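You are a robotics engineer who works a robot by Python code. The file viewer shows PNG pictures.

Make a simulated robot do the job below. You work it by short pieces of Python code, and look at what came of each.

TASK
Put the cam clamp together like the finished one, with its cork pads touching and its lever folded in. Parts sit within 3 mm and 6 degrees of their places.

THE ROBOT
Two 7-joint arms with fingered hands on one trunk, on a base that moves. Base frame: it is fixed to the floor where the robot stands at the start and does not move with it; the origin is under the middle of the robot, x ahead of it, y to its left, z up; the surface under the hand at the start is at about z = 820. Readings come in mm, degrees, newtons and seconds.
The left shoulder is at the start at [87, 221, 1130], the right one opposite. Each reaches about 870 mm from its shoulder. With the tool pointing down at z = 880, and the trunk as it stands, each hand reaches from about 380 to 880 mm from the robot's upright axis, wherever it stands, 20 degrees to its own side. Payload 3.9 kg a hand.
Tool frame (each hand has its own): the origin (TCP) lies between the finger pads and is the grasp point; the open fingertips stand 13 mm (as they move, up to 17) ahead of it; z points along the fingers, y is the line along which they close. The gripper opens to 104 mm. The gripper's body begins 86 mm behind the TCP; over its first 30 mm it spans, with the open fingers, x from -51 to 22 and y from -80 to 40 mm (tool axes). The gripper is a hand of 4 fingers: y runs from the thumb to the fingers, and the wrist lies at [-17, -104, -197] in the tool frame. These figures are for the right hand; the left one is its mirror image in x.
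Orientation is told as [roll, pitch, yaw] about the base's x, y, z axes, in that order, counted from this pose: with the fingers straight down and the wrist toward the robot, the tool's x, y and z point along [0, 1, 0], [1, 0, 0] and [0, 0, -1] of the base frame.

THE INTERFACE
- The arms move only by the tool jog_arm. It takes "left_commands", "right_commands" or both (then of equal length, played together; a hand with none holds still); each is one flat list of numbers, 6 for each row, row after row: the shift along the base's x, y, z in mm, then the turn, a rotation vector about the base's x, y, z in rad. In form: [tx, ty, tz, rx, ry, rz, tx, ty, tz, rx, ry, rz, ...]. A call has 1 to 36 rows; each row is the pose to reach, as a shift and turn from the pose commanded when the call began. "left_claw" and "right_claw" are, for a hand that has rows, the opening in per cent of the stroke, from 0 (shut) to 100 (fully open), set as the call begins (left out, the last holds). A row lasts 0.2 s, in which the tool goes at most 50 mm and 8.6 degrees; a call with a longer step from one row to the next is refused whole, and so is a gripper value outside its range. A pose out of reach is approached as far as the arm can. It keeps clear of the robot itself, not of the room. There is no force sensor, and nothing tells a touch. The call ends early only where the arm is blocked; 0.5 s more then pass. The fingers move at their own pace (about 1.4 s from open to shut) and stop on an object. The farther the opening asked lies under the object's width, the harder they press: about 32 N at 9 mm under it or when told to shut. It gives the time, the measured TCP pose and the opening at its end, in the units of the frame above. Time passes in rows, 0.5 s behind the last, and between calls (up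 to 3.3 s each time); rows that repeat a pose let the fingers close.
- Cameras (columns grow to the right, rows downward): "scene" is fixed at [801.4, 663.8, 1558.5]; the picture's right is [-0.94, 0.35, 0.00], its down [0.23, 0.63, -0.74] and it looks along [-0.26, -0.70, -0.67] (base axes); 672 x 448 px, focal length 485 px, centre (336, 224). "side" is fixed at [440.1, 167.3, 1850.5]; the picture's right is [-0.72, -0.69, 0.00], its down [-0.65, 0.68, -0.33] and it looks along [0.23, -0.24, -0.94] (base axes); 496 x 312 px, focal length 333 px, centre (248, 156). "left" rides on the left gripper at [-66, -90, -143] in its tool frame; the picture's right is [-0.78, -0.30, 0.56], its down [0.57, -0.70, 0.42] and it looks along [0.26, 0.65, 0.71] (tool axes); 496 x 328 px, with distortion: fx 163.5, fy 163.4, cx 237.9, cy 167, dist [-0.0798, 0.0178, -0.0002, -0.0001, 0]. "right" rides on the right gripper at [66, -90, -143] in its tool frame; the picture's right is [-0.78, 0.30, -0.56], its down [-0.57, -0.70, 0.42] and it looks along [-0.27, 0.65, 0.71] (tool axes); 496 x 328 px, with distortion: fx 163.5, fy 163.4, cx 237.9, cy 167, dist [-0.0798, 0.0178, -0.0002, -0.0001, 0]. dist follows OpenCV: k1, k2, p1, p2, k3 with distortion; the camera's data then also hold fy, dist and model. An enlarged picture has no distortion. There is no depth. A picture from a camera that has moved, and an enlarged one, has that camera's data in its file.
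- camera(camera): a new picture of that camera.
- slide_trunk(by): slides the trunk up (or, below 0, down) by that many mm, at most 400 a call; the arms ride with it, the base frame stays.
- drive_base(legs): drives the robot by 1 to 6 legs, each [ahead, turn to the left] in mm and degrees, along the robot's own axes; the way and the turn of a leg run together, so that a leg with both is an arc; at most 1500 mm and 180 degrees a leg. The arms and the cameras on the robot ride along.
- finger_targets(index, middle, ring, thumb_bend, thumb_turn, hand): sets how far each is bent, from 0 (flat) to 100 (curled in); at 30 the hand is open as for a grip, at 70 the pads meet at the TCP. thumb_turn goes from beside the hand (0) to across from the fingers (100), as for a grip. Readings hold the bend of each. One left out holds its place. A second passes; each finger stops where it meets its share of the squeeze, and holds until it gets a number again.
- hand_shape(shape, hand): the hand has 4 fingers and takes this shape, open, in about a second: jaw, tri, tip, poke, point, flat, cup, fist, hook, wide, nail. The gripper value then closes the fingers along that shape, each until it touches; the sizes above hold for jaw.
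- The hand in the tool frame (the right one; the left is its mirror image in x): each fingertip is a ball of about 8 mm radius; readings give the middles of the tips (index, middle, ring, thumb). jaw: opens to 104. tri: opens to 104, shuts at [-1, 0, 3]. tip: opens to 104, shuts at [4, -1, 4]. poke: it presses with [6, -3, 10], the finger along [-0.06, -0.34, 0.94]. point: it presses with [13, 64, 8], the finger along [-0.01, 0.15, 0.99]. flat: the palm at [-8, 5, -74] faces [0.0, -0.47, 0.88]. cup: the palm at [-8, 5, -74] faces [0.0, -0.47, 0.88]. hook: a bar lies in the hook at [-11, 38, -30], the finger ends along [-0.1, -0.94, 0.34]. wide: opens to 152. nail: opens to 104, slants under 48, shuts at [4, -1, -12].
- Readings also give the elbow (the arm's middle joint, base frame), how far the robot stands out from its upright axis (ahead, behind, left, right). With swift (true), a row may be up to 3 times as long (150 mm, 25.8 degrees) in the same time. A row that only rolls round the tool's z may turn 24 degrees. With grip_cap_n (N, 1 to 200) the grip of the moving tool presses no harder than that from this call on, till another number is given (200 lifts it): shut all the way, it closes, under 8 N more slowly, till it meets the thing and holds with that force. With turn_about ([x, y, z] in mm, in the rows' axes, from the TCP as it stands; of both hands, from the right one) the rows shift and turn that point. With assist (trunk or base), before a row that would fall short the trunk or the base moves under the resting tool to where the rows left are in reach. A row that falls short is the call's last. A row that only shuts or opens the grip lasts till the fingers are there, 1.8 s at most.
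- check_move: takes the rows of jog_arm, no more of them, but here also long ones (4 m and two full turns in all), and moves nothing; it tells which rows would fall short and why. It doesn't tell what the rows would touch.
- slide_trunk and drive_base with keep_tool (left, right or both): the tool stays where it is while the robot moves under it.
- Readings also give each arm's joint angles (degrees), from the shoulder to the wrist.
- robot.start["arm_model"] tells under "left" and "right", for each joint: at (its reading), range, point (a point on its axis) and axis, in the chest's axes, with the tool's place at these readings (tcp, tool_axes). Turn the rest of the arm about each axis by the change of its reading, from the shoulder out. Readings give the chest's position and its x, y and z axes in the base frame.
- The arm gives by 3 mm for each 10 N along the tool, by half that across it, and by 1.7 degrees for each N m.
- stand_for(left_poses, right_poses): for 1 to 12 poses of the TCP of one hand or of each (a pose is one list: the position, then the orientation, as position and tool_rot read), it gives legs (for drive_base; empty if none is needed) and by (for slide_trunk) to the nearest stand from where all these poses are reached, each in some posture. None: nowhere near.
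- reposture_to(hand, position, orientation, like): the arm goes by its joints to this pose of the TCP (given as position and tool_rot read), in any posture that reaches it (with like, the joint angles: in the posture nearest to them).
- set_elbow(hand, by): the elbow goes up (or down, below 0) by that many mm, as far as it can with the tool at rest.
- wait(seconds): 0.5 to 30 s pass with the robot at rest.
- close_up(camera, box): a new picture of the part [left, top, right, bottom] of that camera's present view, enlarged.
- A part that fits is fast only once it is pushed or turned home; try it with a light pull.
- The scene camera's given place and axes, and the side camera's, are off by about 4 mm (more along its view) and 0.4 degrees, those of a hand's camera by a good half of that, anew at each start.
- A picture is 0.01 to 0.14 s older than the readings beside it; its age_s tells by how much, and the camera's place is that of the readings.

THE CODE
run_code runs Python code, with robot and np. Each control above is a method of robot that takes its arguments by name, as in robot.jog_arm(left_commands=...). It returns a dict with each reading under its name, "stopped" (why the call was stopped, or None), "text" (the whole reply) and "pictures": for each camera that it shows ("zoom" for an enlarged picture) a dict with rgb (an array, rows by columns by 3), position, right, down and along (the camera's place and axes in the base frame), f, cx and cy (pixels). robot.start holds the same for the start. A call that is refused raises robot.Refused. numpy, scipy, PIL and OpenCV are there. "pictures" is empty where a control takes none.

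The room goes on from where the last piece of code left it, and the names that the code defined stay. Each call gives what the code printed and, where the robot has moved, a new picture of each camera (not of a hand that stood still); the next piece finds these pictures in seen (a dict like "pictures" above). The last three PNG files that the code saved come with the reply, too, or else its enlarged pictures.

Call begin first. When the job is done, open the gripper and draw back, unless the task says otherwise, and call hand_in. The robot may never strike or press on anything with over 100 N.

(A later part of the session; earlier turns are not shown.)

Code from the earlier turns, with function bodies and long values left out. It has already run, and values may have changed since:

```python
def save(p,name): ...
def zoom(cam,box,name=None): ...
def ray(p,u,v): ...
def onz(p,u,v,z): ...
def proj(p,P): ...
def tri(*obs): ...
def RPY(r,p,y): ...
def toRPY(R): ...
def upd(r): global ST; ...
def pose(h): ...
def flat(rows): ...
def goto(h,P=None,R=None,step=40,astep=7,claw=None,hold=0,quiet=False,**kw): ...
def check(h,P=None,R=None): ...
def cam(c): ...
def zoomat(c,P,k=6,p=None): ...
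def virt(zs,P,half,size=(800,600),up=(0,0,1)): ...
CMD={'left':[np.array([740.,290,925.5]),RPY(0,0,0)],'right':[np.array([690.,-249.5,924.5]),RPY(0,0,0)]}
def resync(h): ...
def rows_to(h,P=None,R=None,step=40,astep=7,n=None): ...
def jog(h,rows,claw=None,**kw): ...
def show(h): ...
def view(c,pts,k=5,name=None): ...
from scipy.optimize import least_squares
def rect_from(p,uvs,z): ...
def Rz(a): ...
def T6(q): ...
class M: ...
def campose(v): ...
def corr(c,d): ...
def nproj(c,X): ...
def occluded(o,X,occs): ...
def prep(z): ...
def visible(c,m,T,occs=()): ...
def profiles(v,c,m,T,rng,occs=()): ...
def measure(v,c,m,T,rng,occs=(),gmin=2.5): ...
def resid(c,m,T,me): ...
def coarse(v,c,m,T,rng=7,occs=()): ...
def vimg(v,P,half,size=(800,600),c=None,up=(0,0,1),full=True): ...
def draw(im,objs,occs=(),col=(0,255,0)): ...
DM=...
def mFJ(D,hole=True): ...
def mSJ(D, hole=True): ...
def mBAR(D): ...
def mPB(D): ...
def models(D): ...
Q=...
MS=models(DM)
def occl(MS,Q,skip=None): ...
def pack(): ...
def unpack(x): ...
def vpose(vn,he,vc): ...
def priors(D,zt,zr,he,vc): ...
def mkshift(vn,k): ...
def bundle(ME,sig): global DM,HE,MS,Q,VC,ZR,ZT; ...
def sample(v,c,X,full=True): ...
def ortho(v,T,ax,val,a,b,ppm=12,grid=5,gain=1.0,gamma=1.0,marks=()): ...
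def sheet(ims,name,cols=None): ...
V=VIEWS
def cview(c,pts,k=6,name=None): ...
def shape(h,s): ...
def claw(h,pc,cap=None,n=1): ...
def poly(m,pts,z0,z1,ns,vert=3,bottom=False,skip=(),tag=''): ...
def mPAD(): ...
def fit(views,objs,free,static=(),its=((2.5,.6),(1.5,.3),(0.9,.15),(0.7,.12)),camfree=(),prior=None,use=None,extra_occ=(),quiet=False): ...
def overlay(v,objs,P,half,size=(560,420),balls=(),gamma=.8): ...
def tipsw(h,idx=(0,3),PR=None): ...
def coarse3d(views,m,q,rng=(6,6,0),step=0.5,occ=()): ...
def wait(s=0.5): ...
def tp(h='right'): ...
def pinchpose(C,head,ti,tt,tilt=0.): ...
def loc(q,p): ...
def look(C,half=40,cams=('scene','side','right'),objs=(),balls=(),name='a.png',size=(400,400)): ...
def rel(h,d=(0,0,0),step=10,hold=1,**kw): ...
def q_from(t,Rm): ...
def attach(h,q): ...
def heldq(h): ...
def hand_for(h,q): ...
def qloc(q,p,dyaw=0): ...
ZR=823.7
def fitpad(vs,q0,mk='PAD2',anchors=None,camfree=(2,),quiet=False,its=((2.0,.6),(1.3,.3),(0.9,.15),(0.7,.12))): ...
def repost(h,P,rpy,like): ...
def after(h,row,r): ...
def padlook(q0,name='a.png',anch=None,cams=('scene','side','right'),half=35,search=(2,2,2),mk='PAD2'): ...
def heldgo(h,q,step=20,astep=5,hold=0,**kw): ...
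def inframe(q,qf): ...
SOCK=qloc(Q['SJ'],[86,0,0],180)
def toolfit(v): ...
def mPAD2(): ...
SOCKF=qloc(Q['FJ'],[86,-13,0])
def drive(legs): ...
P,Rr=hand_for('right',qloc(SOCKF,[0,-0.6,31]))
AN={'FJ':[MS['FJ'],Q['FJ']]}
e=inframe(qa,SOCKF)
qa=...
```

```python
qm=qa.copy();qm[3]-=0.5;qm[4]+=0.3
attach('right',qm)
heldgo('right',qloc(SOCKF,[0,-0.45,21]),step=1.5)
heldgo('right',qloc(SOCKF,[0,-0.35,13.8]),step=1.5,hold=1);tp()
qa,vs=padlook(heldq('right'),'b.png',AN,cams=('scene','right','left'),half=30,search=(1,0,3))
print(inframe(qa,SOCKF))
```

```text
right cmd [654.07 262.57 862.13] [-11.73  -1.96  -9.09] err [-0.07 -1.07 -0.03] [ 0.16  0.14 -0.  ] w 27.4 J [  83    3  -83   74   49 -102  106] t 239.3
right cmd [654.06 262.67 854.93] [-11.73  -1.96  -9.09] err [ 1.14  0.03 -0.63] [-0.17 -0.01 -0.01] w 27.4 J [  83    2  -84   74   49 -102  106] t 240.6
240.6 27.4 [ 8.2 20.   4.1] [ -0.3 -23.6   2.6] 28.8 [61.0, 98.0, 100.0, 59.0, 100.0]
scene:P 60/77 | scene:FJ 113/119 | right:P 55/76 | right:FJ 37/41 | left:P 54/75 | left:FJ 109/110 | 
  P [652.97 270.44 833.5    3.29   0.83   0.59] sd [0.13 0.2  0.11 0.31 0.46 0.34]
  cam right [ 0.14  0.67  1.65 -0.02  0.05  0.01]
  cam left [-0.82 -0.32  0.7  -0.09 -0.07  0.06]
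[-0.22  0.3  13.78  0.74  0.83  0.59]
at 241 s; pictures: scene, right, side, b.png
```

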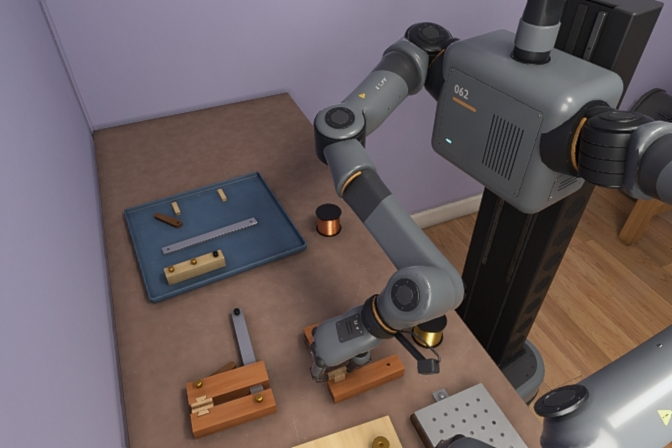

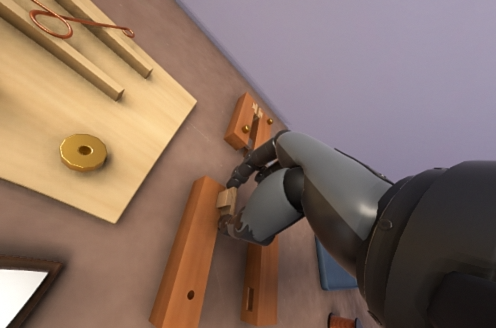

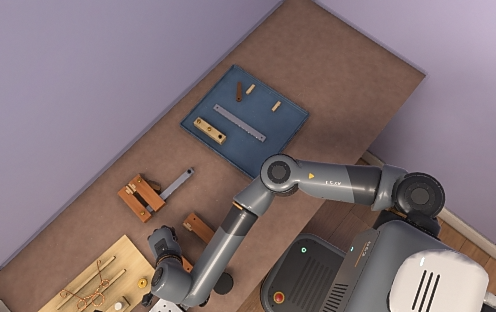

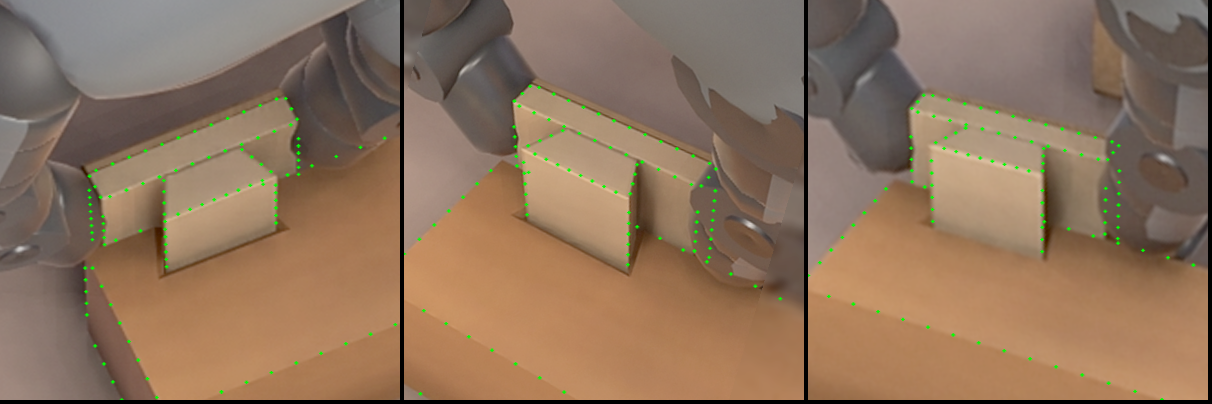

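```python
jog('right',[[0]*6],claw=40);wait(1.0);tp()
rel('right',[0,0,25],step=8)
goto('right',[760,-60,950],RPY(0,0,20))
JC=[loc(Q['SJ'],[10,-19,12]),loc(Q['SJ'],[80,-19,12])];FC=[loc(Q['FJ'],[10,0,12]),loc(Q['FJ'],[80,0,12])]
vs=[cview(c,JC+FC) for c in ('scene','side','left')]
q=fit(vs,{'SJ':[MS['SJ'],Q['SJ']],'FJ':[MS['FJ'],Q['FJ']],'PA':[MS['PAD2'],qloc(SOCKF,[0,-.3,0])],'PB_':[MS['PAD2'],qloc(SOCK,[0.4,-.6,0])]},{'SJ':[0,1,3],'FJ':[0,1,3],'PA':range(6),'PB_':range(6)},camfree=[2]);Q.update(q)
print(inframe(Q['PA'],qloc(Q['FJ'],[86,-13,0])),inframe(Q['PB_'],qloc(Q['SJ'],[86,0,0],180)))
sheet([vimg(v,loc(Q['SJ'],[60,30,12]),80,(500,450)) for v in vs[:2]],'a.png')
sheet([ortho(v,T6(Q['SJ']),'z',24,(76,108),(-41,-19),ppm=14,grid=2) for v in vs[:2]],'b.png')
```

```text
243.4 42.0 [ 9.1 27.8  4.4] [  1.4 -29.1   2.5] 41.9 [54.0, 93.0, 95.0, 52.0, 100.0]
right cmd [654.06 262.67 879.93] [-11.73  -1.96  -9.09] err [-0.76 -0.57  0.37] [ 0.03 -0.04 -0.1 ] w 40.4 J [  87    4  -84   76   52 -102  106] t 244.4
right cmd [760. -60. 950.] [ 0.  0. 20.] err [ 0.2 -1.8  1. ] [ 0.22 -0.03  0.  ] w 40.4 J [ 70  83 -73 125  59 -58  63] t 246.8
scene:SJ 111/137 | scene:FJ 139/145 | scene:PA 41/50 | scene:PB_ 63/73 | side:SJ 76/100 | side:FJ 119/123 | side:PA 37/49 | side:PB_ 37/49 | left:SJ 100/124 | left:FJ 138/145 | left:PA 43/47 | left:PB_ 58/66 | 
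  SJ [569.83 192.27 819.76   2.97   0.     0.  ] sd [0.04 0.04 0.05]
  FJ [565.76 281.16 819.72   3.25   0.     0.  ] sd [0.03 0.03 0.03]
  PA [652.5  272.36 819.59   3.49  -0.78  -0.25] sd [0.12 0.25 0.08 0.25 0.59 0.29]
  PB_ [655.97 197.2  819.67 182.68  -1.3    0.04] sd [0.09 0.2  0.07 0.26 0.47 0.25]
  cam left [-0.46 -0.71  1.21 -0.02 -0.05  0.09]
[ 0.11 -0.7  -0.13  0.24 -0.78 -0.25] [-0.28 -0.46 -0.09 -0.28 -1.3   0.04]
at 247 s; pictures: scene, right, side, a.png, b.png
```

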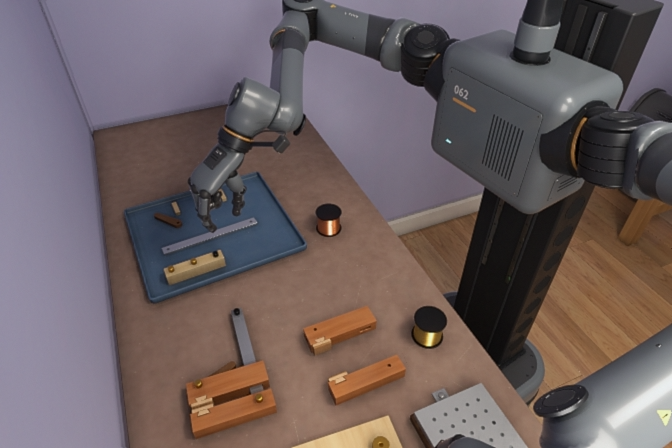

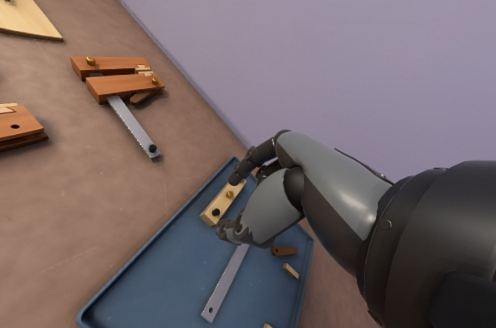

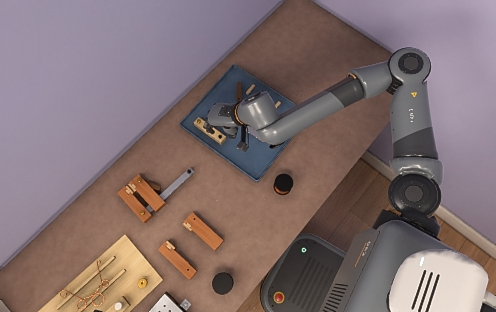

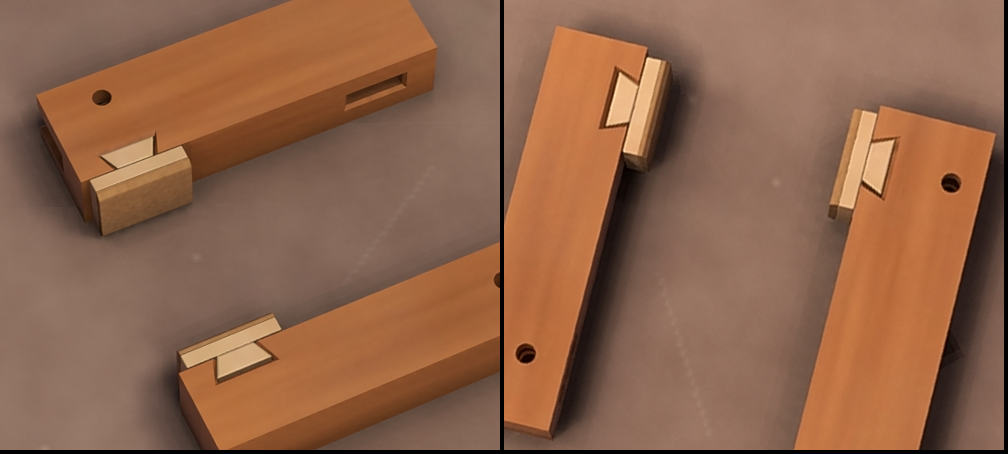

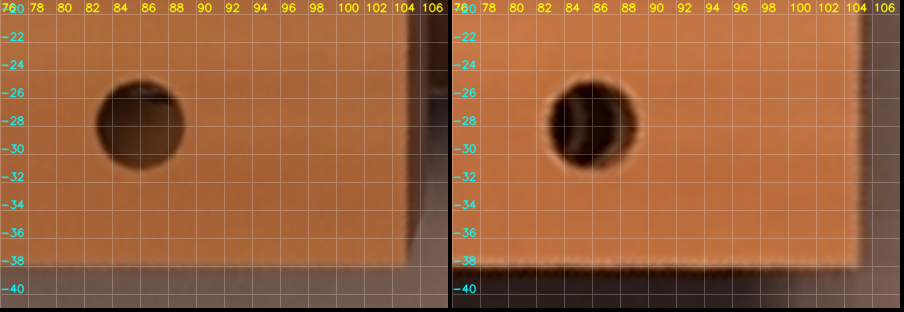

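```python
DM.update(hy=28.0,r=3.2);MS.update(models(DM))
LD=dict(e=2.0,R1=9.4,R2=6.2,Ln=62.,T=11.2,r=3.2)
def mLEV(D,hole=True):
    m=M();c1=D['e'];c2=D['Ln'];al=np.arcsin((D['R1']-D['R2'])/(c2-c1));a0=90-np.degrees(al)
    for z,sz in((D['T'],1),(0,-1)):
        for c,R_,A0,A1,n in((c1,D['R1'],a0,360-a0,16),(c2,D['R2'],-a0,a0,12)):
            for a in np.radians(np.linspace(A0,A1,n)):
                m.P.append([c+R_*np.cos(a),R_*np.sin(a),z]);m.T.append([-np.sin(a),np.cos(a),0]);m.N1.append([np.cos(a),np.sin(a),0]);m.N2.append([0,0,sz]);m.tag.append('top' if sz>0 else 'bot')
        for s in(1,-1):
            n=np.array([np.sin(al),s*np.cos(al),0]);m.seg(np.array([c1,0,z])+D['R1']*n,np.array([c2,0,z])+D['R2']*n,n,[0,0,sz],16,'top' if sz>0 else 'bot',0.04)
    if hole:m.circ([0,0,D['T']],D['r'],20)
    m.boxes=[(np.array([-3,-6,0.]),np.array([62,6,D['T']]))]
    return m.done()
repost('right',[800,-270,950],[0,0,10],[35,50,-30,100,45,-78,35])
goto('right',[830,-290,895],RPY(0,0,0))
LC=[868,-242,830]
vs=[cview(c,[LC]) for c in('scene','side')]+[cview('right',[[850,-222,830],[885,-260,830],[850,-150,828]])]
vs[0]=cview('scene',[LC,[850,-150,828]])
Q['LEV']=np.array([847.9,-219.4,823.6,-47.4,0,0])
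q=fit(vs,{'LEV':[mLEV(LD),Q['LEV']],'BAR':[MS['BAR'],Q['BAR']]},{'LEV':[0,1,2,3]},camfree=[2]);Q['LEV']=q['LEV']
sheet([overlay(v,[[mLEV(LD),Q['LEV']]],LC,48,(400,400),gamma=.6) for v in vs],'a.png')
```

```text
right cmd [ 800. -270.  950.] [ 0.  0. 10.] err [ 0.2 -0.6 -0.5] [0. 0. 0.] w 40.4 J [ 13  76  -6 113  61 -69  33] t 249.4
[393.0, -456.0, 1065.8]
right cmd [ 830. -290.  895.] [0. 0. 0.] err [-0.8  2.4  0.5] [ 0.   0.1 -0.1] w 40.4 J [ 16  70 -15 106  50 -67  41] t 250.3
scene:LEV 86/110 | scene:BAR 87/120 | side:LEV 68/93 | side:BAR 59/63 | right:LEV 80/108 | right:BAR 67/68 | 
  LEV [ 848.38 -219.63  821.75  -47.39    0.      0.  ] sd [0.05 0.07 0.07 0.07]
  cam right [ 0.18  1.04  1.25 -0.06 -0.07 -0.1 ]
at 250 s; pictures: scene, right, side, a.png
```

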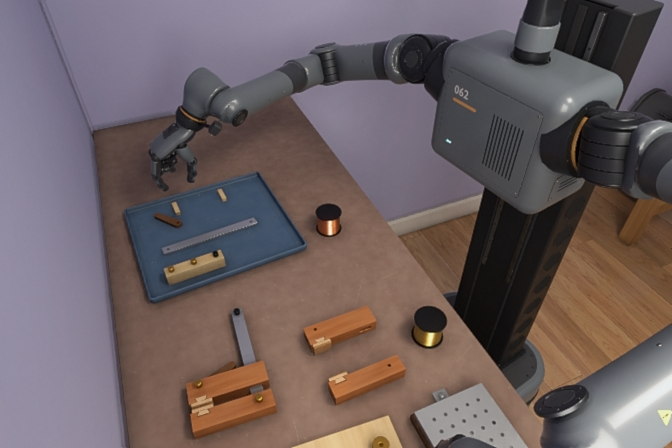

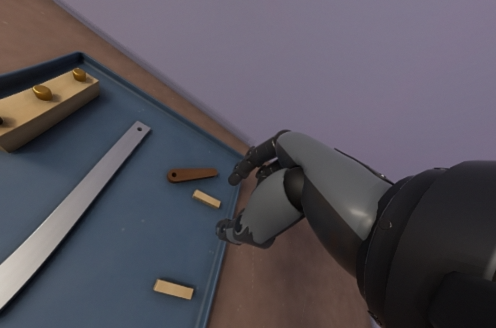

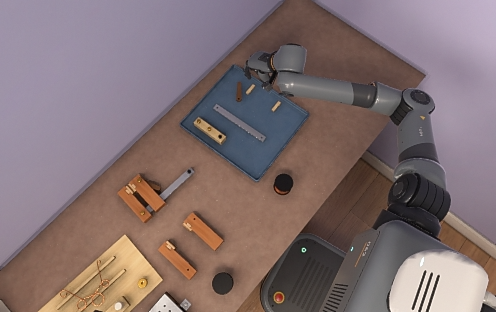

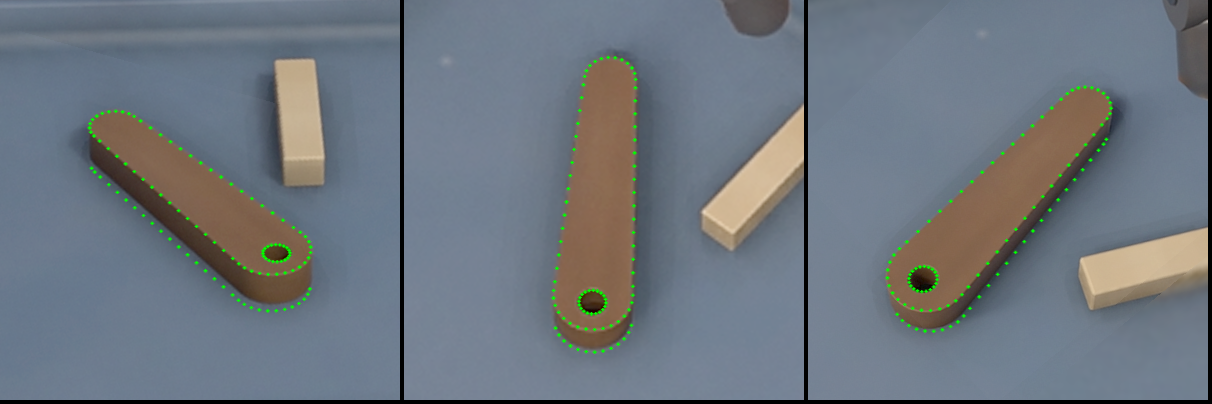

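```python
def fitdims(views,mk,D,q,keys,qfree,its=((1.5,.3),(0.9,.15),(0.7,.12))):
    D=dict(D);q=np.array(q,float)
    for rng,sig in its:
        m=mk(D);ME=[measure(v,campose(v),m,T6(q),rng,[(T6(q),b) for b in m.boxes],gmin=1.5) for v in views]
        def f(x):
            d=dict(D);d.update(zip(keys,x[:len(keys)]));qq=q.copy();qq[qfree]=x[len(keys):];m=mk(d);r=[]
            for v,me in zip(views,ME):
                e=resid(campose(v),m,T6(qq),me)/sig;r.append(np.sign(e)*np.sqrt(np.log1p(e*e))*me['w'])
            return np.concatenate(r)
        s=least_squares(f,np.r_[[D[k] for k in keys],q[qfree]],max_nfev=15);D.update(zip(keys,map(float,s.x[:len(keys)])));q[qfree]=s.x[len(keys):]
    print({k:round(v,2) for k,v in D.items()},q,[ (int((np.abs(resid(campose(v),mk(D),T6(q),me))<.25).sum()),int(me['nvis'])) for v,me in zip(views,ME)]);return D,q
LD['T']=9.3;Q['LEV'][2]=823.6
LD,Q['LEV']=fitdims(vs,mLEV,LD,Q['LEV'],list(LD),[0,1,2,3]);MS['LEV']=mLEV(LD)
VLEV=vs
fv=[V['S'],V['D'],V['R2'],V['L1']]
ql=qloc(Q['SJf'],[86,-28,7.5],180+23)
q=fit(fv,{'LEV':[mLEV(LD,False),ql],'SJf':[MS['SJf'],Q['SJf']]},{'LEV':[0,1,2,3]});print(inframe(q['LEV'],Q['SJf']),inframe(Q['SJf'],Q['FJf']))
sheet([overlay(v,[[mLEV(LD,False),q['LEV']],[MS['SJf'],Q['SJf']]],loc(Q['SJf'],[60,-40,12]),50,(400,400),gamma=.6) for v in fv[1:]],'a.png')
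```

```text
{'e': 1.4, 'R1': 9.35, 'R2': 6.4, 'Ln': 61.79, 'T': 8.75, 'r': 3.21} [ 848.39 -219.66  824.17  -47.44    0.      0.  ] [(109, 110), (88, 93), (105, 108)]
scene:LEV 28/29 | scene:SJf 75/116 | side:LEV 44/49 | side:SJf 80/94 | right:LEV 53/59 | right:SJf 102/122 | left:LEV 40/46 | left:SJf 68/94 | 
  LEV [867.26 204.62 827.21 202.63   0.     0.  ] sd [0.07 0.1  0.06 0.12]
[  85.86  -27.91    7.38 -156.2     0.      0.  ] [ -0.01 -29.36   0.     0.06   0.     0.  ]
at 250 s; pictures: a.png
```

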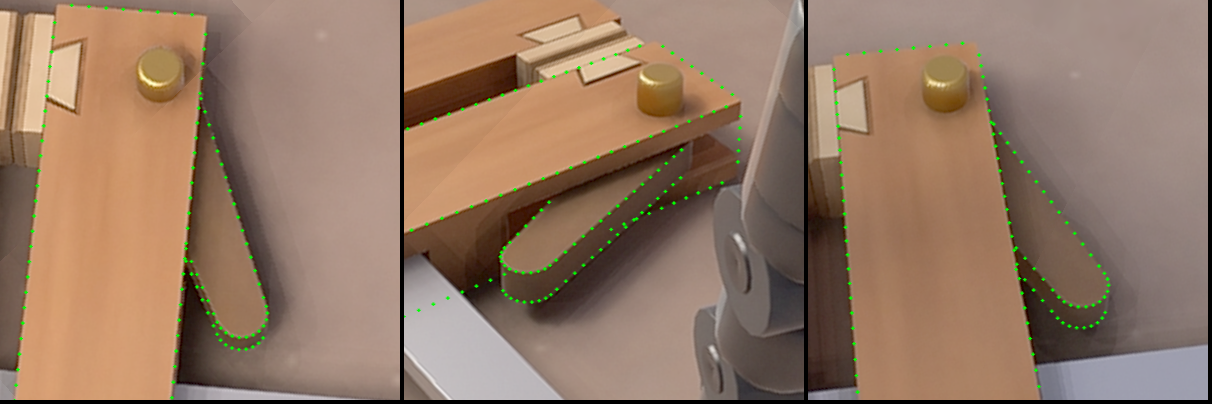

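```python
jog('right',[[0]*6],claw=20);wait(1.0);tp()
TI14,TT14=[8.0,13.5,3.4],[0.2,-15.0,3.4]
C=loc(Q['LEV'],[44,0,0]);C[2]=ZR+10.0
P,Rr=pinchpose(C,Q['LEV'][3]+90,TI14,TT14);print(C,P,toRPY(Rr))
goto('right',P+[0,0,35],Rr,step=20)
goto('right',P+[0,0,12],Rr,step=8,hold=1)
vs=look(C+[0,0,4],balls=tipsw('right'),objs=[[MS['LEV'],Q['LEV']]],half=50)
```

```text
252.5 19.6 [ 7.5 17.2  4.6] [ -0.5 -19.8   3.4] 22.3 [63.0, 93.0, 95.0, 63.0, 100.0]
[ 878.15 -252.07  833.7 ] [ 880.4  -255.64  837.1 ] [ 0.    0.   27.25]
right cmd [ 880.4  -255.64  872.1 ] [ 0.    0.   27.25] err [ 0.3   0.94 -1.4 ] [-0.09 -0.05  0.15] w 19.6 J [ 30  63 -22  87  67 -61   2] t 253.9
right cmd [ 880.4  -255.64  849.1 ] [ 0.    0.   27.25] err [-0.2   0.44 -1.2 ] [-0.09 -0.05  0.05] w 19.6 J [ 29  62 -23  86  66 -58   2] t 254.8
at 255 s; pictures: scene, right, side, a.png
```

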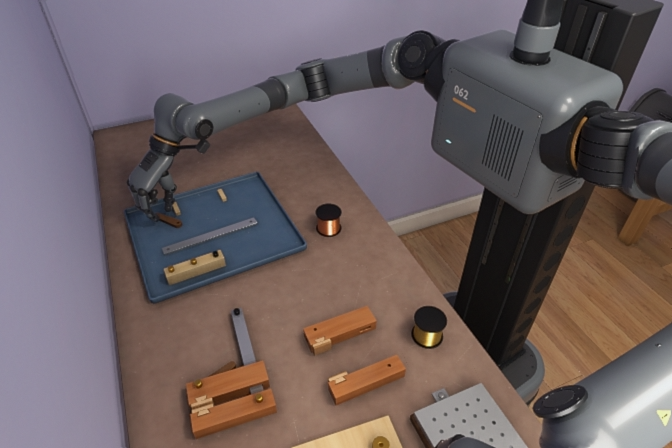

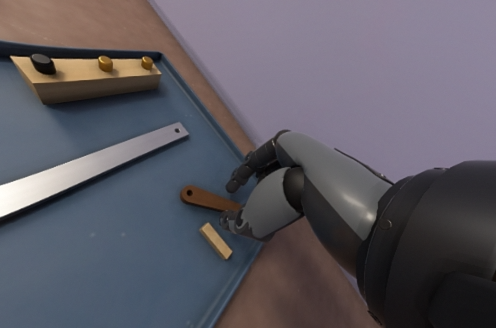

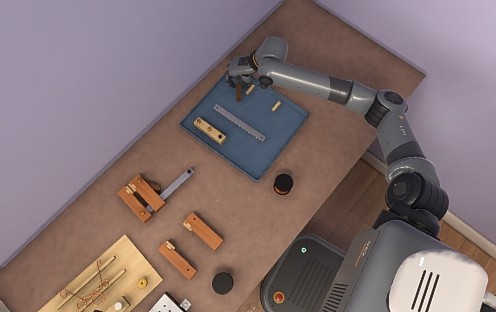

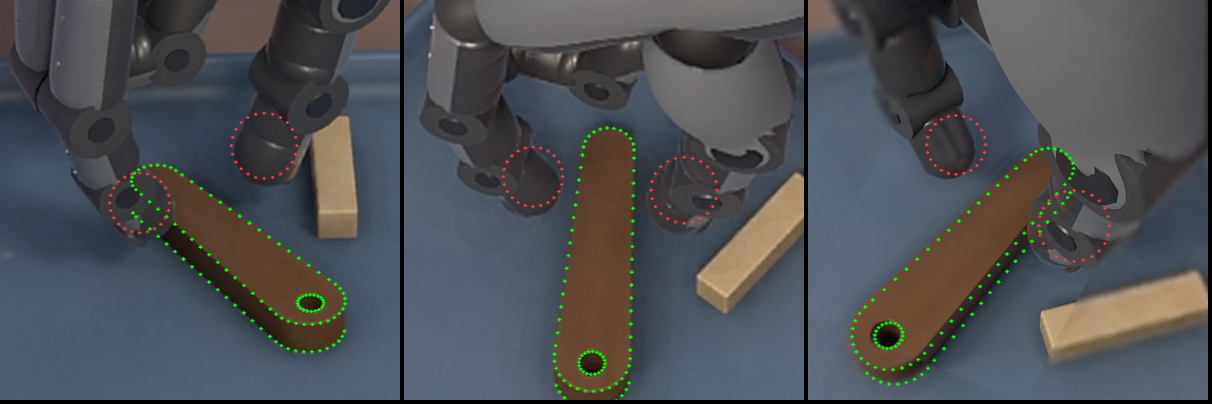

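```python
def recal(h,anch,pts,apply=True):
    v=cview(h,pts);fit([v],anch,{},camfree=[0],its=((3.5,.8),(2,.5),(1.2,.2),(0.7,.12)));PR=toolfit(v)
    if apply: CMD[h]=[PR[0],PR[1]]
    return v
v=recal('right',{'LEV':[MS['LEV'],Q['LEV']],'BAR':[MS['BAR'],Q['BAR']]},[[852,-224,830],[865,-150,828],[810,-155,828]])
goto('right',P+[0,0,4],Rr,step=4,hold=1)
vs=look(C+[0,0,4],balls=tipsw('right'),objs=[[MS['LEV'],Q['LEV']]],half=40)
```

```text
right:LEV 80/93 | right:BAR 86/86 | 
  cam right [ 0.08  0.89  0.1   0.01 -0.06  0.  ]
right tool by camera - cmd [-0.61  1.34 -1.54] [-0.06 -0.02  0.15]
right cmd [ 880.4  -255.64  841.1 ] [ 0.    0.   27.25] err [ 0.8  -1.06  1.5 ] [-0.09 -0.05  0.05] w 19.6 J [ 29  62 -23  86  66 -58   1] t 255.4
at 255 s; pictures: scene, right, side, a.png
```

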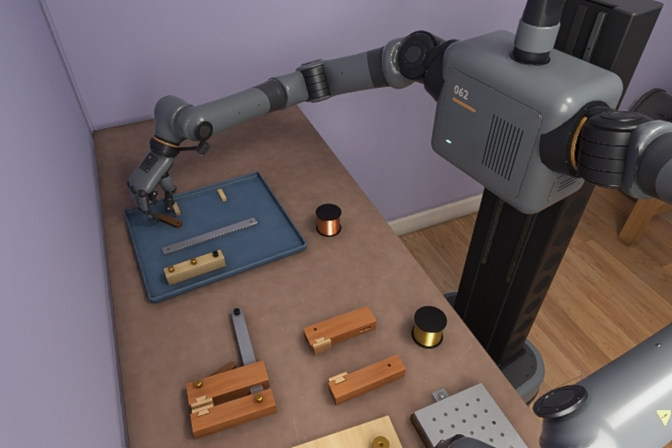

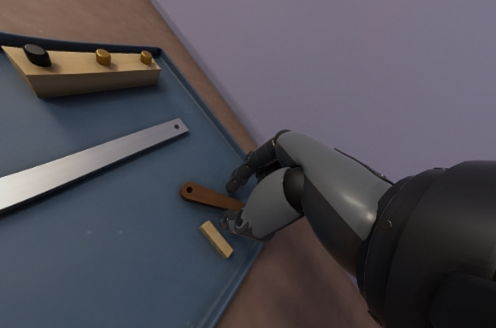

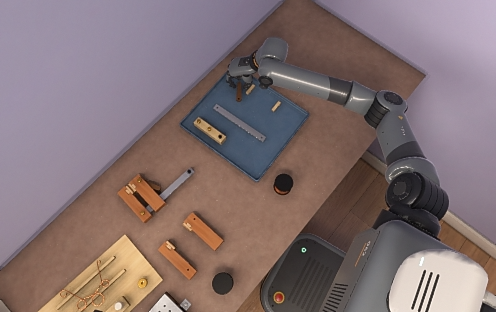

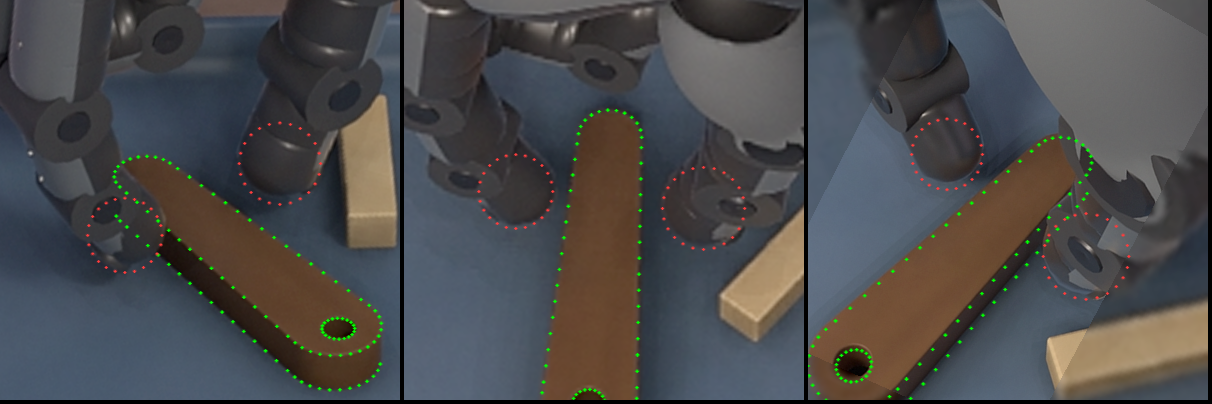

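```python
CMD['right'][0]=CMD['right'][0]+[0,0,1.2]
goto('right',P+[0,0,0],Rr,step=2.5,hold=1)
claw('right',0,cap=3);wait(0.5);tp()
attach('right',Q['LEV'])
rel('right',[0,36,0],step=5,hold=0);tp()
heldgo('right',[775,-194,Q['LEV'][2],-50,0,0],step=6);tp()
vs=look([790,-215,830],objs=[[MS['LEV'],heldq('right')]],half=60)
```

```text
right cmd [ 880.4  -255.64  837.1 ] [ 0.    0.   27.25] err [ 1.4  -0.46  0.7 ] [-0.13 -0.18 -0.05] w 19.6 J [ 29  61 -23  85  66 -57   1] t 256.3
right tip claw 0 w 11.1 bend [66.0, 95.0, 97.0, 66.0, 100.0] tips [[7.6, 13.0, 3.7], [-10.5, -3.0, -48.8], [-30.5, -6.7, -57.3], [-0.3, -12.9, 2.5]]
257.9 11.0 [ 7.6 13.   3.7] [ -0.4 -14.2   2.2] 12.8 [66.0, 96.0, 98.0, 66.0, 100.0]
right cmd [ 880.4  -219.64  837.1 ] [ 0.    0.   27.25] err [-0.2  -0.26  1.1 ] [-0.04 -0.13  0.05] w 11.0 J [ 31  59 -26  87  61 -58   6] t 260.1
260.1 11.0 [ 7.6 13.   3.7] [ -0.4 -14.2   2.2] 12.8 [66.0, 96.0, 98.0, 66.0, 100.0]
right cmd [ 805.37 -231.37  837.1 ] [ 0.    0.   24.69] err [ 0.13 -2.13  1.1 ] [0.01 0.22 0.01] w 11.0 J [ 13  67 -18 106  58 -57  17] t 263.1
263.1 11.0 [ 7.6 13.   3.7] [ -0.4 -14.2   2.2] 12.8 [66.0, 96.0, 98.0, 66.0, 100.0]
at 263 s; pictures: scene, right, side, a.png
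```

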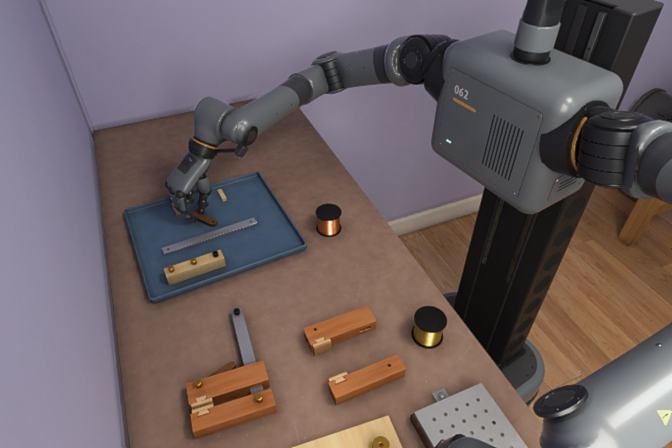

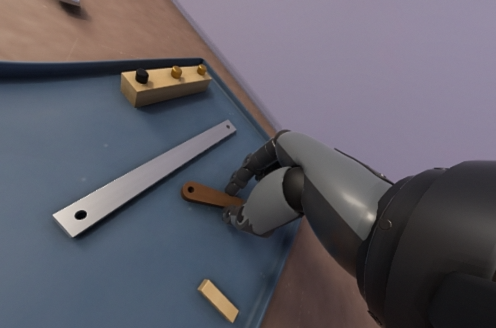

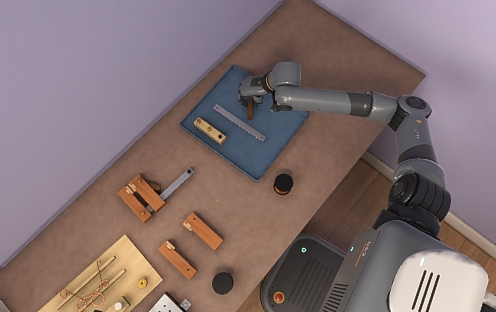

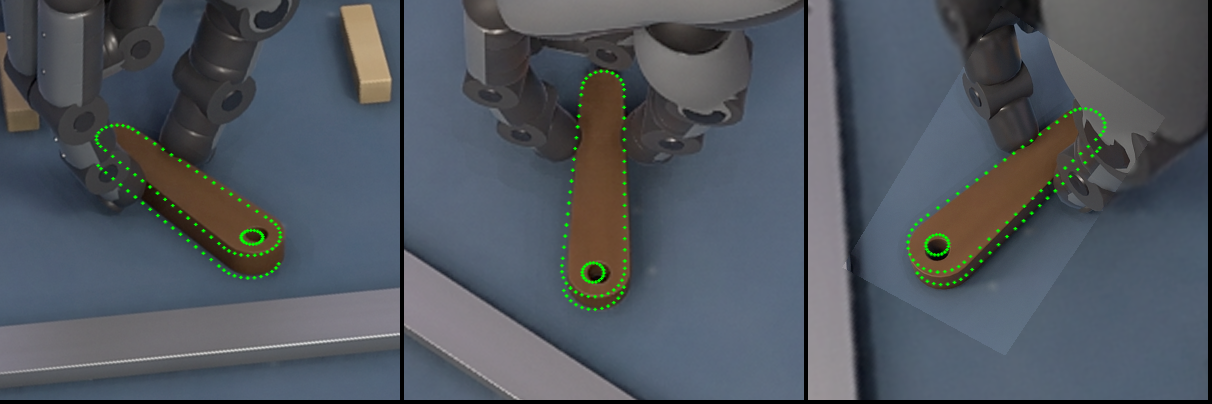

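```python
rel('right',[8,0,0],step=4)
ql=heldq('right')
jog('right',[[0]*6],claw=24);wait(0.5)
rel('right',[0,0,45],step=12,hold=0)
shape('right','nail');jog('right',[[0]*6],claw=25);wait(1.0);tp()
def levfit(q0,cams=('scene','side','right'),free=range(6),anch=None,apts=(),search=(2,2,0),name='a.png',half=50,extra=(),mk='LEV'):
    pts=[loc(q0,[5,0,5]),loc(q0,[50,0,5])]
    vs=[cview(c,(pts+list(apts)) if c in CMD else [loc(q0,[28,0,5])]+list(apts)) for c in cams]
    fx=[v for v in vs if v['cam'] not in CMD];o={'LEV':[MS[mk],q0]};o.update(anch or {})
    occ=[(T6(a[1]),b) for a in (anch or {}).values() for b in a[0].boxes]
    if search and fx: o['LEV'][1]=coarse3d(fx,MS[mk],q0,search,occ=occ)
    fr={'LEV':free};fr.update(extra)
    q=fit(vs,o,fr,camfree=[i for i,c in enumerate(cams) if c in CMD])
    if name: sheet([overlay(v,[[o[k][0],q[k]] for k in o],loc(q['LEV'],[22,0,5]),half,(400,400),gamma=.6) for v in vs],name)
    return q,vs
q,vs=levfit(np.r_[ql[:2],824.17,ql[3],0,0],free=[0,1,3],anch={'BAR':[MS['BAR'],Q['BAR']]},apts=[[760,-160,828]],name=None);Q['LEV']=q['LEV'];toolfit(vs[2])
NI16,NT16=[8.4,14.0,-12.4],[1.3,-17.0,-12.4]
C=loc(Q['LEV'],[29.5,0,0]);C[2]=ZR+9.0
P,Rr=pinchpose(C,Q['LEV'][3]+90,NI16,NT16);print(P,toRPY(Rr))
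goto('right',P+[0,0,20],Rr,step=12)
goto('right',P+[0,0,3],Rr,step=6,hold=1)
vs=look(C,balls=tipsw('right'),objs=[[MS['LEV'],Q['LEV']]],half=50)
```

```text
right cmd [ 813.37 -231.37  837.1 ] [ 0.    0.   24.69] err [ 1.63 -1.33  0.3 ] [0.14 0.17 0.11] w 11.0 J [ 15  66 -18 105  58 -57  16] t 263.9
right cmd [ 813.37 -231.37  882.1 ] [ 0.    0.   24.69] err [-0.47 -0.43  0.5 ] [0.14 0.17 0.11] w 24.7 J [ 17  69 -15 107  62 -62  17] t 266.9
270.9 26.0 [  8.9  20.2 -12. ] [  1.5 -21.7 -12.8] 27.0 [71.0, 93.0, 95.0, 50.0, 100.0]
scene:LEV 108/109 | scene:BAR 119/164 | side:LEV 91/93 | side:BAR 140/170 | right:LEV 101/107 | right:BAR 54/54 | 
  LEV [ 782.37 -194.88  824.17  -49.08    0.      0.  ] sd [0.04 0.04 0.06]
  cam right [-1.12  1.48  0.56 -0.03 -0.01 -0.03]
right tool by camera - cmd [-0.37 -0.89  0.82] [0.11 0.15 0.14]
[ 804.99 -221.01  820.3 ] [ 0.    0.   28.02]
right cmd [ 804.99 -221.01  840.3 ] [ 0.    0.   28.02] err [ 0.51 -2.39  0.8 ] [-0.14  0.26 -0.12] w 26.1 J [ 15  66 -18 106  60 -58  14] t 272.1
right cmd [ 804.99 -221.01  823.3 ] [ 0.    0.   28.02] err [ 1.31 -1.39 -2.3 ] [-0.1   0.4  -0.12] w 26.1 J [ 14  65 -19 105  58 -56  13] t 272.9
at 273 s; pictures: scene, right, side, a.png
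```

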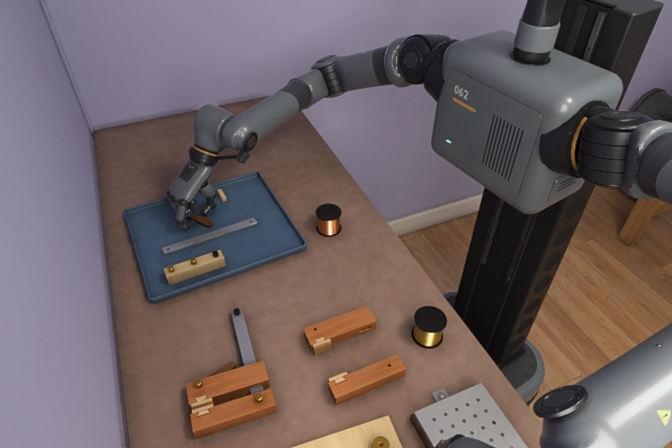

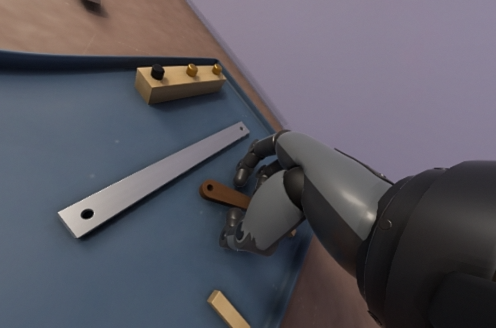

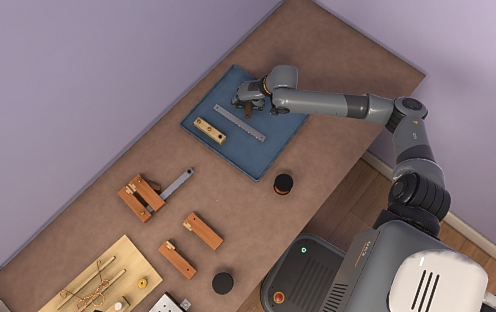

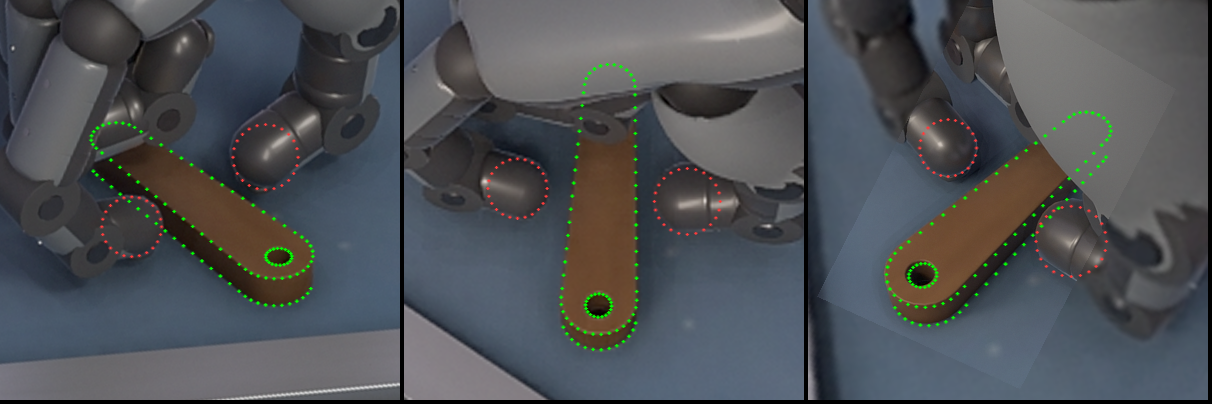

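```python
rel('right',[0,0,-3.6],step=2);tp()
claw('right',0,cap=5);wait(1.0);tp()
rel('right',[0,0,8],step=4);wait(1.5);tp()
q,vs=levfit(Q['LEV']+[0,0,6,0,0,0],anch={'BAR':[MS['BAR'],Q['BAR']]},apts=[[760,-160,828]],search=(2,2,4))
```

```text
right cmd [ 804.99 -221.01  819.7 ] [ 0.    0.   28.02] err [ 1.01 -0.29  0.3 ] [-0.05  0.31 -0.12] w 26.1 J [ 14  65 -20 105  58 -56  13] t 273.6
273.6 26.1 [  8.9  20.2 -12. ] [  1.5 -21.7 -12.8] 27.0 [71.0, 93.0, 95.0, 50.0, 100.0]
right nail claw 0 w 13.9 bend [74.0, 94.0, 96.0, 50.0, 100.0] tips [[7.8, 11.3, -11.5], [-10.0, -3.3, -48.4], [-30.7, -6.8, -56.0], [0.0, -17.4, -14.6]]
275.7 11.5 [  7.8  11.3 -11.5] [  0.  -17.4 -14.6] 14.3 [74.0, 99.0, 100.0, 50.0, 100.0]
right cmd [ 804.99 -221.01  827.7 ] [ 0.    0.   28.02] err [ 2.91 -0.69 -0.4 ] [-0.01  0.22 -0.12] w 11.5 J [ 15  65 -19 106  58 -57  14] t 276.4
277.9 11.5 [  7.8  11.3 -11.5] [  0.2 -16.5 -14.1] 13.3 [74.0, 99.0, 100.0, 50.0, 100.0]
scene:LEV 80/110 | scene:BAR 116/164 | side:LEV 74/93 | side:BAR 138/170 | right:LEV 65/108 | right:BAR 49/49 | 
  LEV [ 779.88 -197.21  832.34  -45.32   -2.71    0.12] sd [0.07 0.08 0.09 0.11 0.4  0.17]
  cam right [-0.46 -0.54  0.35 -0.01 -0.    0.01]
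at 278 s; pictures: scene, right, side, a.png
```

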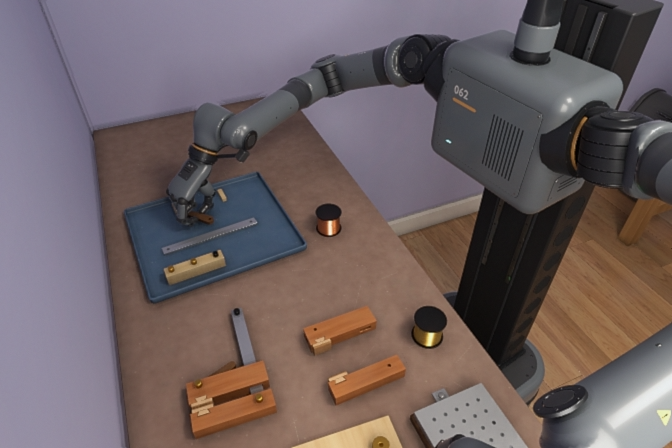

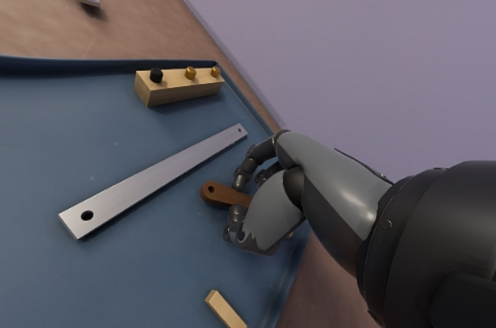

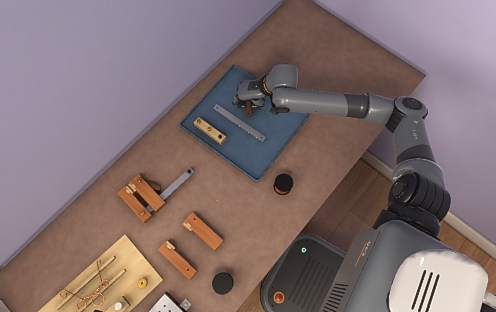

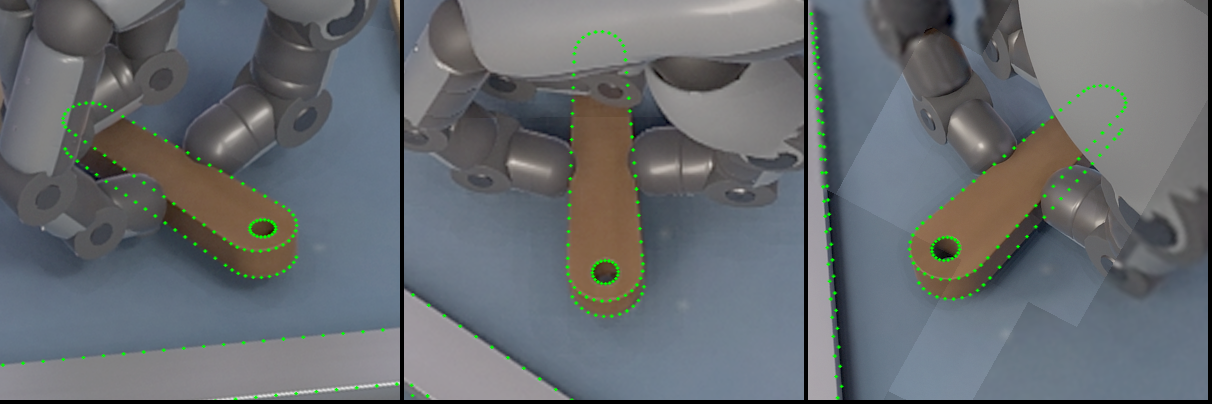

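```python
attach('right',q['LEV'])
rel('right',[0,0,35],step=8,hold=0)
PIV=lambda: qloc(Q['SJ'],[86,-28,7.5])
def levq(dx,dy,dz,th=135): return qloc(Q['SJ'],[86+dx,-28+dy,7.5+dz],180+th)
heldgo('right',levq(0,-200,42),step=18);tp()
heldgo('right',levq(0,-26,25),step=18)
heldgo('right',levq(0,-26,1.5),step=6,hold=1);tp()
AN={'SJ':[MS['SJ'],Q['SJ']]}
q,vs=levfit(heldq('right'),cams=('scene','side','right'),anch=AN,apts=[loc(Q['SJ'],[60,-20,20])],search=(3,3,2))
print(inframe(q['LEV'],PIV()))
```

```text
right cmd [ 804.99 -221.01  862.7 ] [ 0.    0.   28.02] err [ 1.11 -1.79  1.7 ] [-0.05  0.31 -0.12] w 10.3 J [ 16  69 -17 108  62 -60  14] t 279.5
right cmd [694.1  -53.13 864.75] [ 0.67 -2.63 31.29] err [ 0.8  -1.17  0.05] [ 0.23  0.06 -0.08] w 11.0 J [ 16  58 -30 131  36 -69  40] t 282.4
282.4 11.0 [  8.1  12.1 -12.3] [  0.1 -17.  -13.2] 14.6 [74.0, 100.0, 100.0, 50.0, 100.0]
right cmd [685.09 120.64 847.75] [ 0.67 -2.63 31.29] err [ 1.71 -1.84  1.65] [ 0.13  0.23 -0.08] w 11.0 J [ 37  33 -51 115  21 -79  51] t 284.9
right cmd [685.09 120.64 824.25] [ 0.67 -2.63 31.29] err [ 1.21 -1.34  1.55] [ 0.13  0.23 -0.08] w 11.0 J [ 35  33 -53 113  19 -76  52] t 285.9
285.9 11.0 [  8.1  12.1 -12.3] [  0.1 -17.  -13.2] 14.6 [74.0, 100.0, 100.0, 50.0, 100.0]
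scene:LEV 67/103 | scene:SJ 124/145 | side:LEV 56/108 | side:SJ 85/100 | right:LEV 71/108 | right:SJ 59/65 | 
  LEV [659.4  142.95 830.12 -42.65   0.58  -0.05] sd [0.06 0.07 0.09 0.12 0.42 0.19]
  cam right [ 1.15  0.31  1.72 -0.    0.02 -0.13]
[  0.9  -25.89   2.86 -45.62   0.58  -0.05]
at 286 s; pictures: scene, right, side, a.png
```

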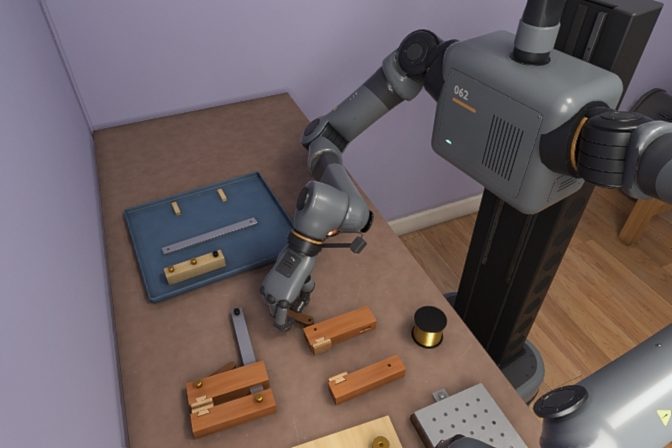

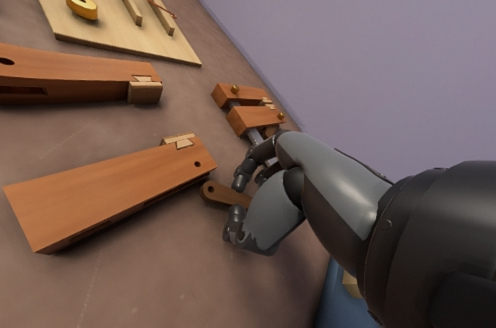

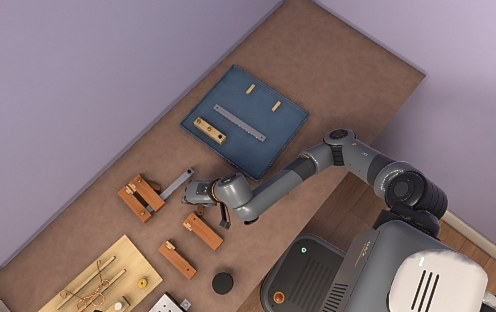

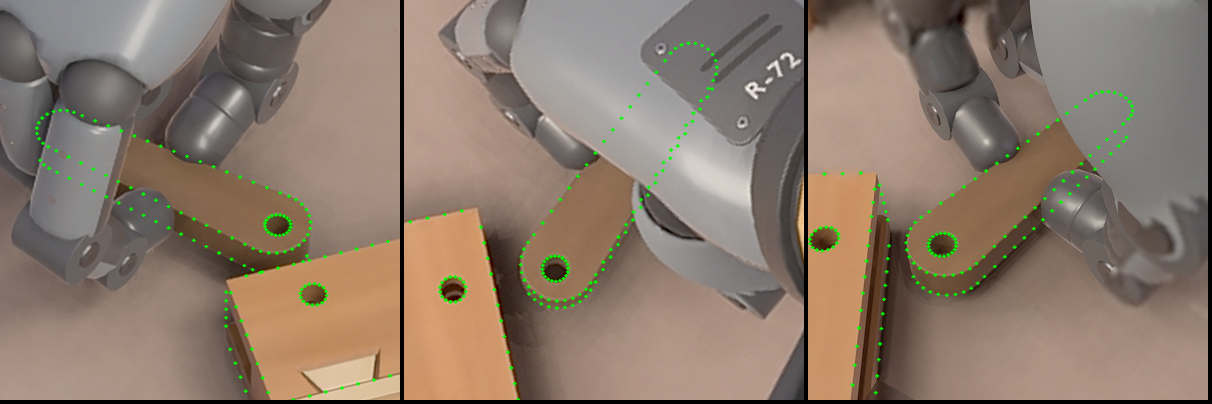

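```python
attach('right',q['LEV'])
heldgo('right',levq(0,-21,0.05),step=2,hold=1)
q,vs=levfit(heldq('right'),anch=AN,apts=[loc(Q['SJ'],[60,-20,20])],search=None,half=35)
e=inframe(q['LEV'],PIV());print(e)
if abs(e[2])<0.6 and abs(e[4])<1.8 and abs(e[5])<1.5:
    attach('right',q['LEV'])
    heldgo('right',levq(0,-10,0.05),step=1.5,hold=1);tp()
    q,vs=levfit(heldq('right'),anch=AN,apts=[loc(Q['SJ'],[60,-20,20])],search=None,half=35,name='b.png',extra={'SJ':[0,1,3]})
    print(inframe(q['LEV'],qloc(q['SJ'],[86,-28,7.5])))
```

```text
right cmd [684.14 125.72 821.4 ] [ 0.55 -2.06 31.91] err [ 0.66 -1.12  1.8 ] [ 0.03 -0.15 -0.12] w 11.0 J [ 36  32 -54 112  19 -76  51] t 286.9
scene:LEV 58/89 | scene:SJ 126/145 | side:LEV 61/107 | side:SJ 85/100 | right:LEV 69/108 | right:SJ 61/64 | 
  LEV [658.39 148.3  826.44 -42.08  -0.09  -0.17] sd [0.07 0.07 0.09 0.13 0.45 0.23]
  cam right [ 0.35  0.16  2.49  0.03 -0.03 -0.12]
[  0.16 -20.5   -0.82 -45.04  -0.09  -0.17]
at 287 s; pictures: scene, right, side, a.png
```

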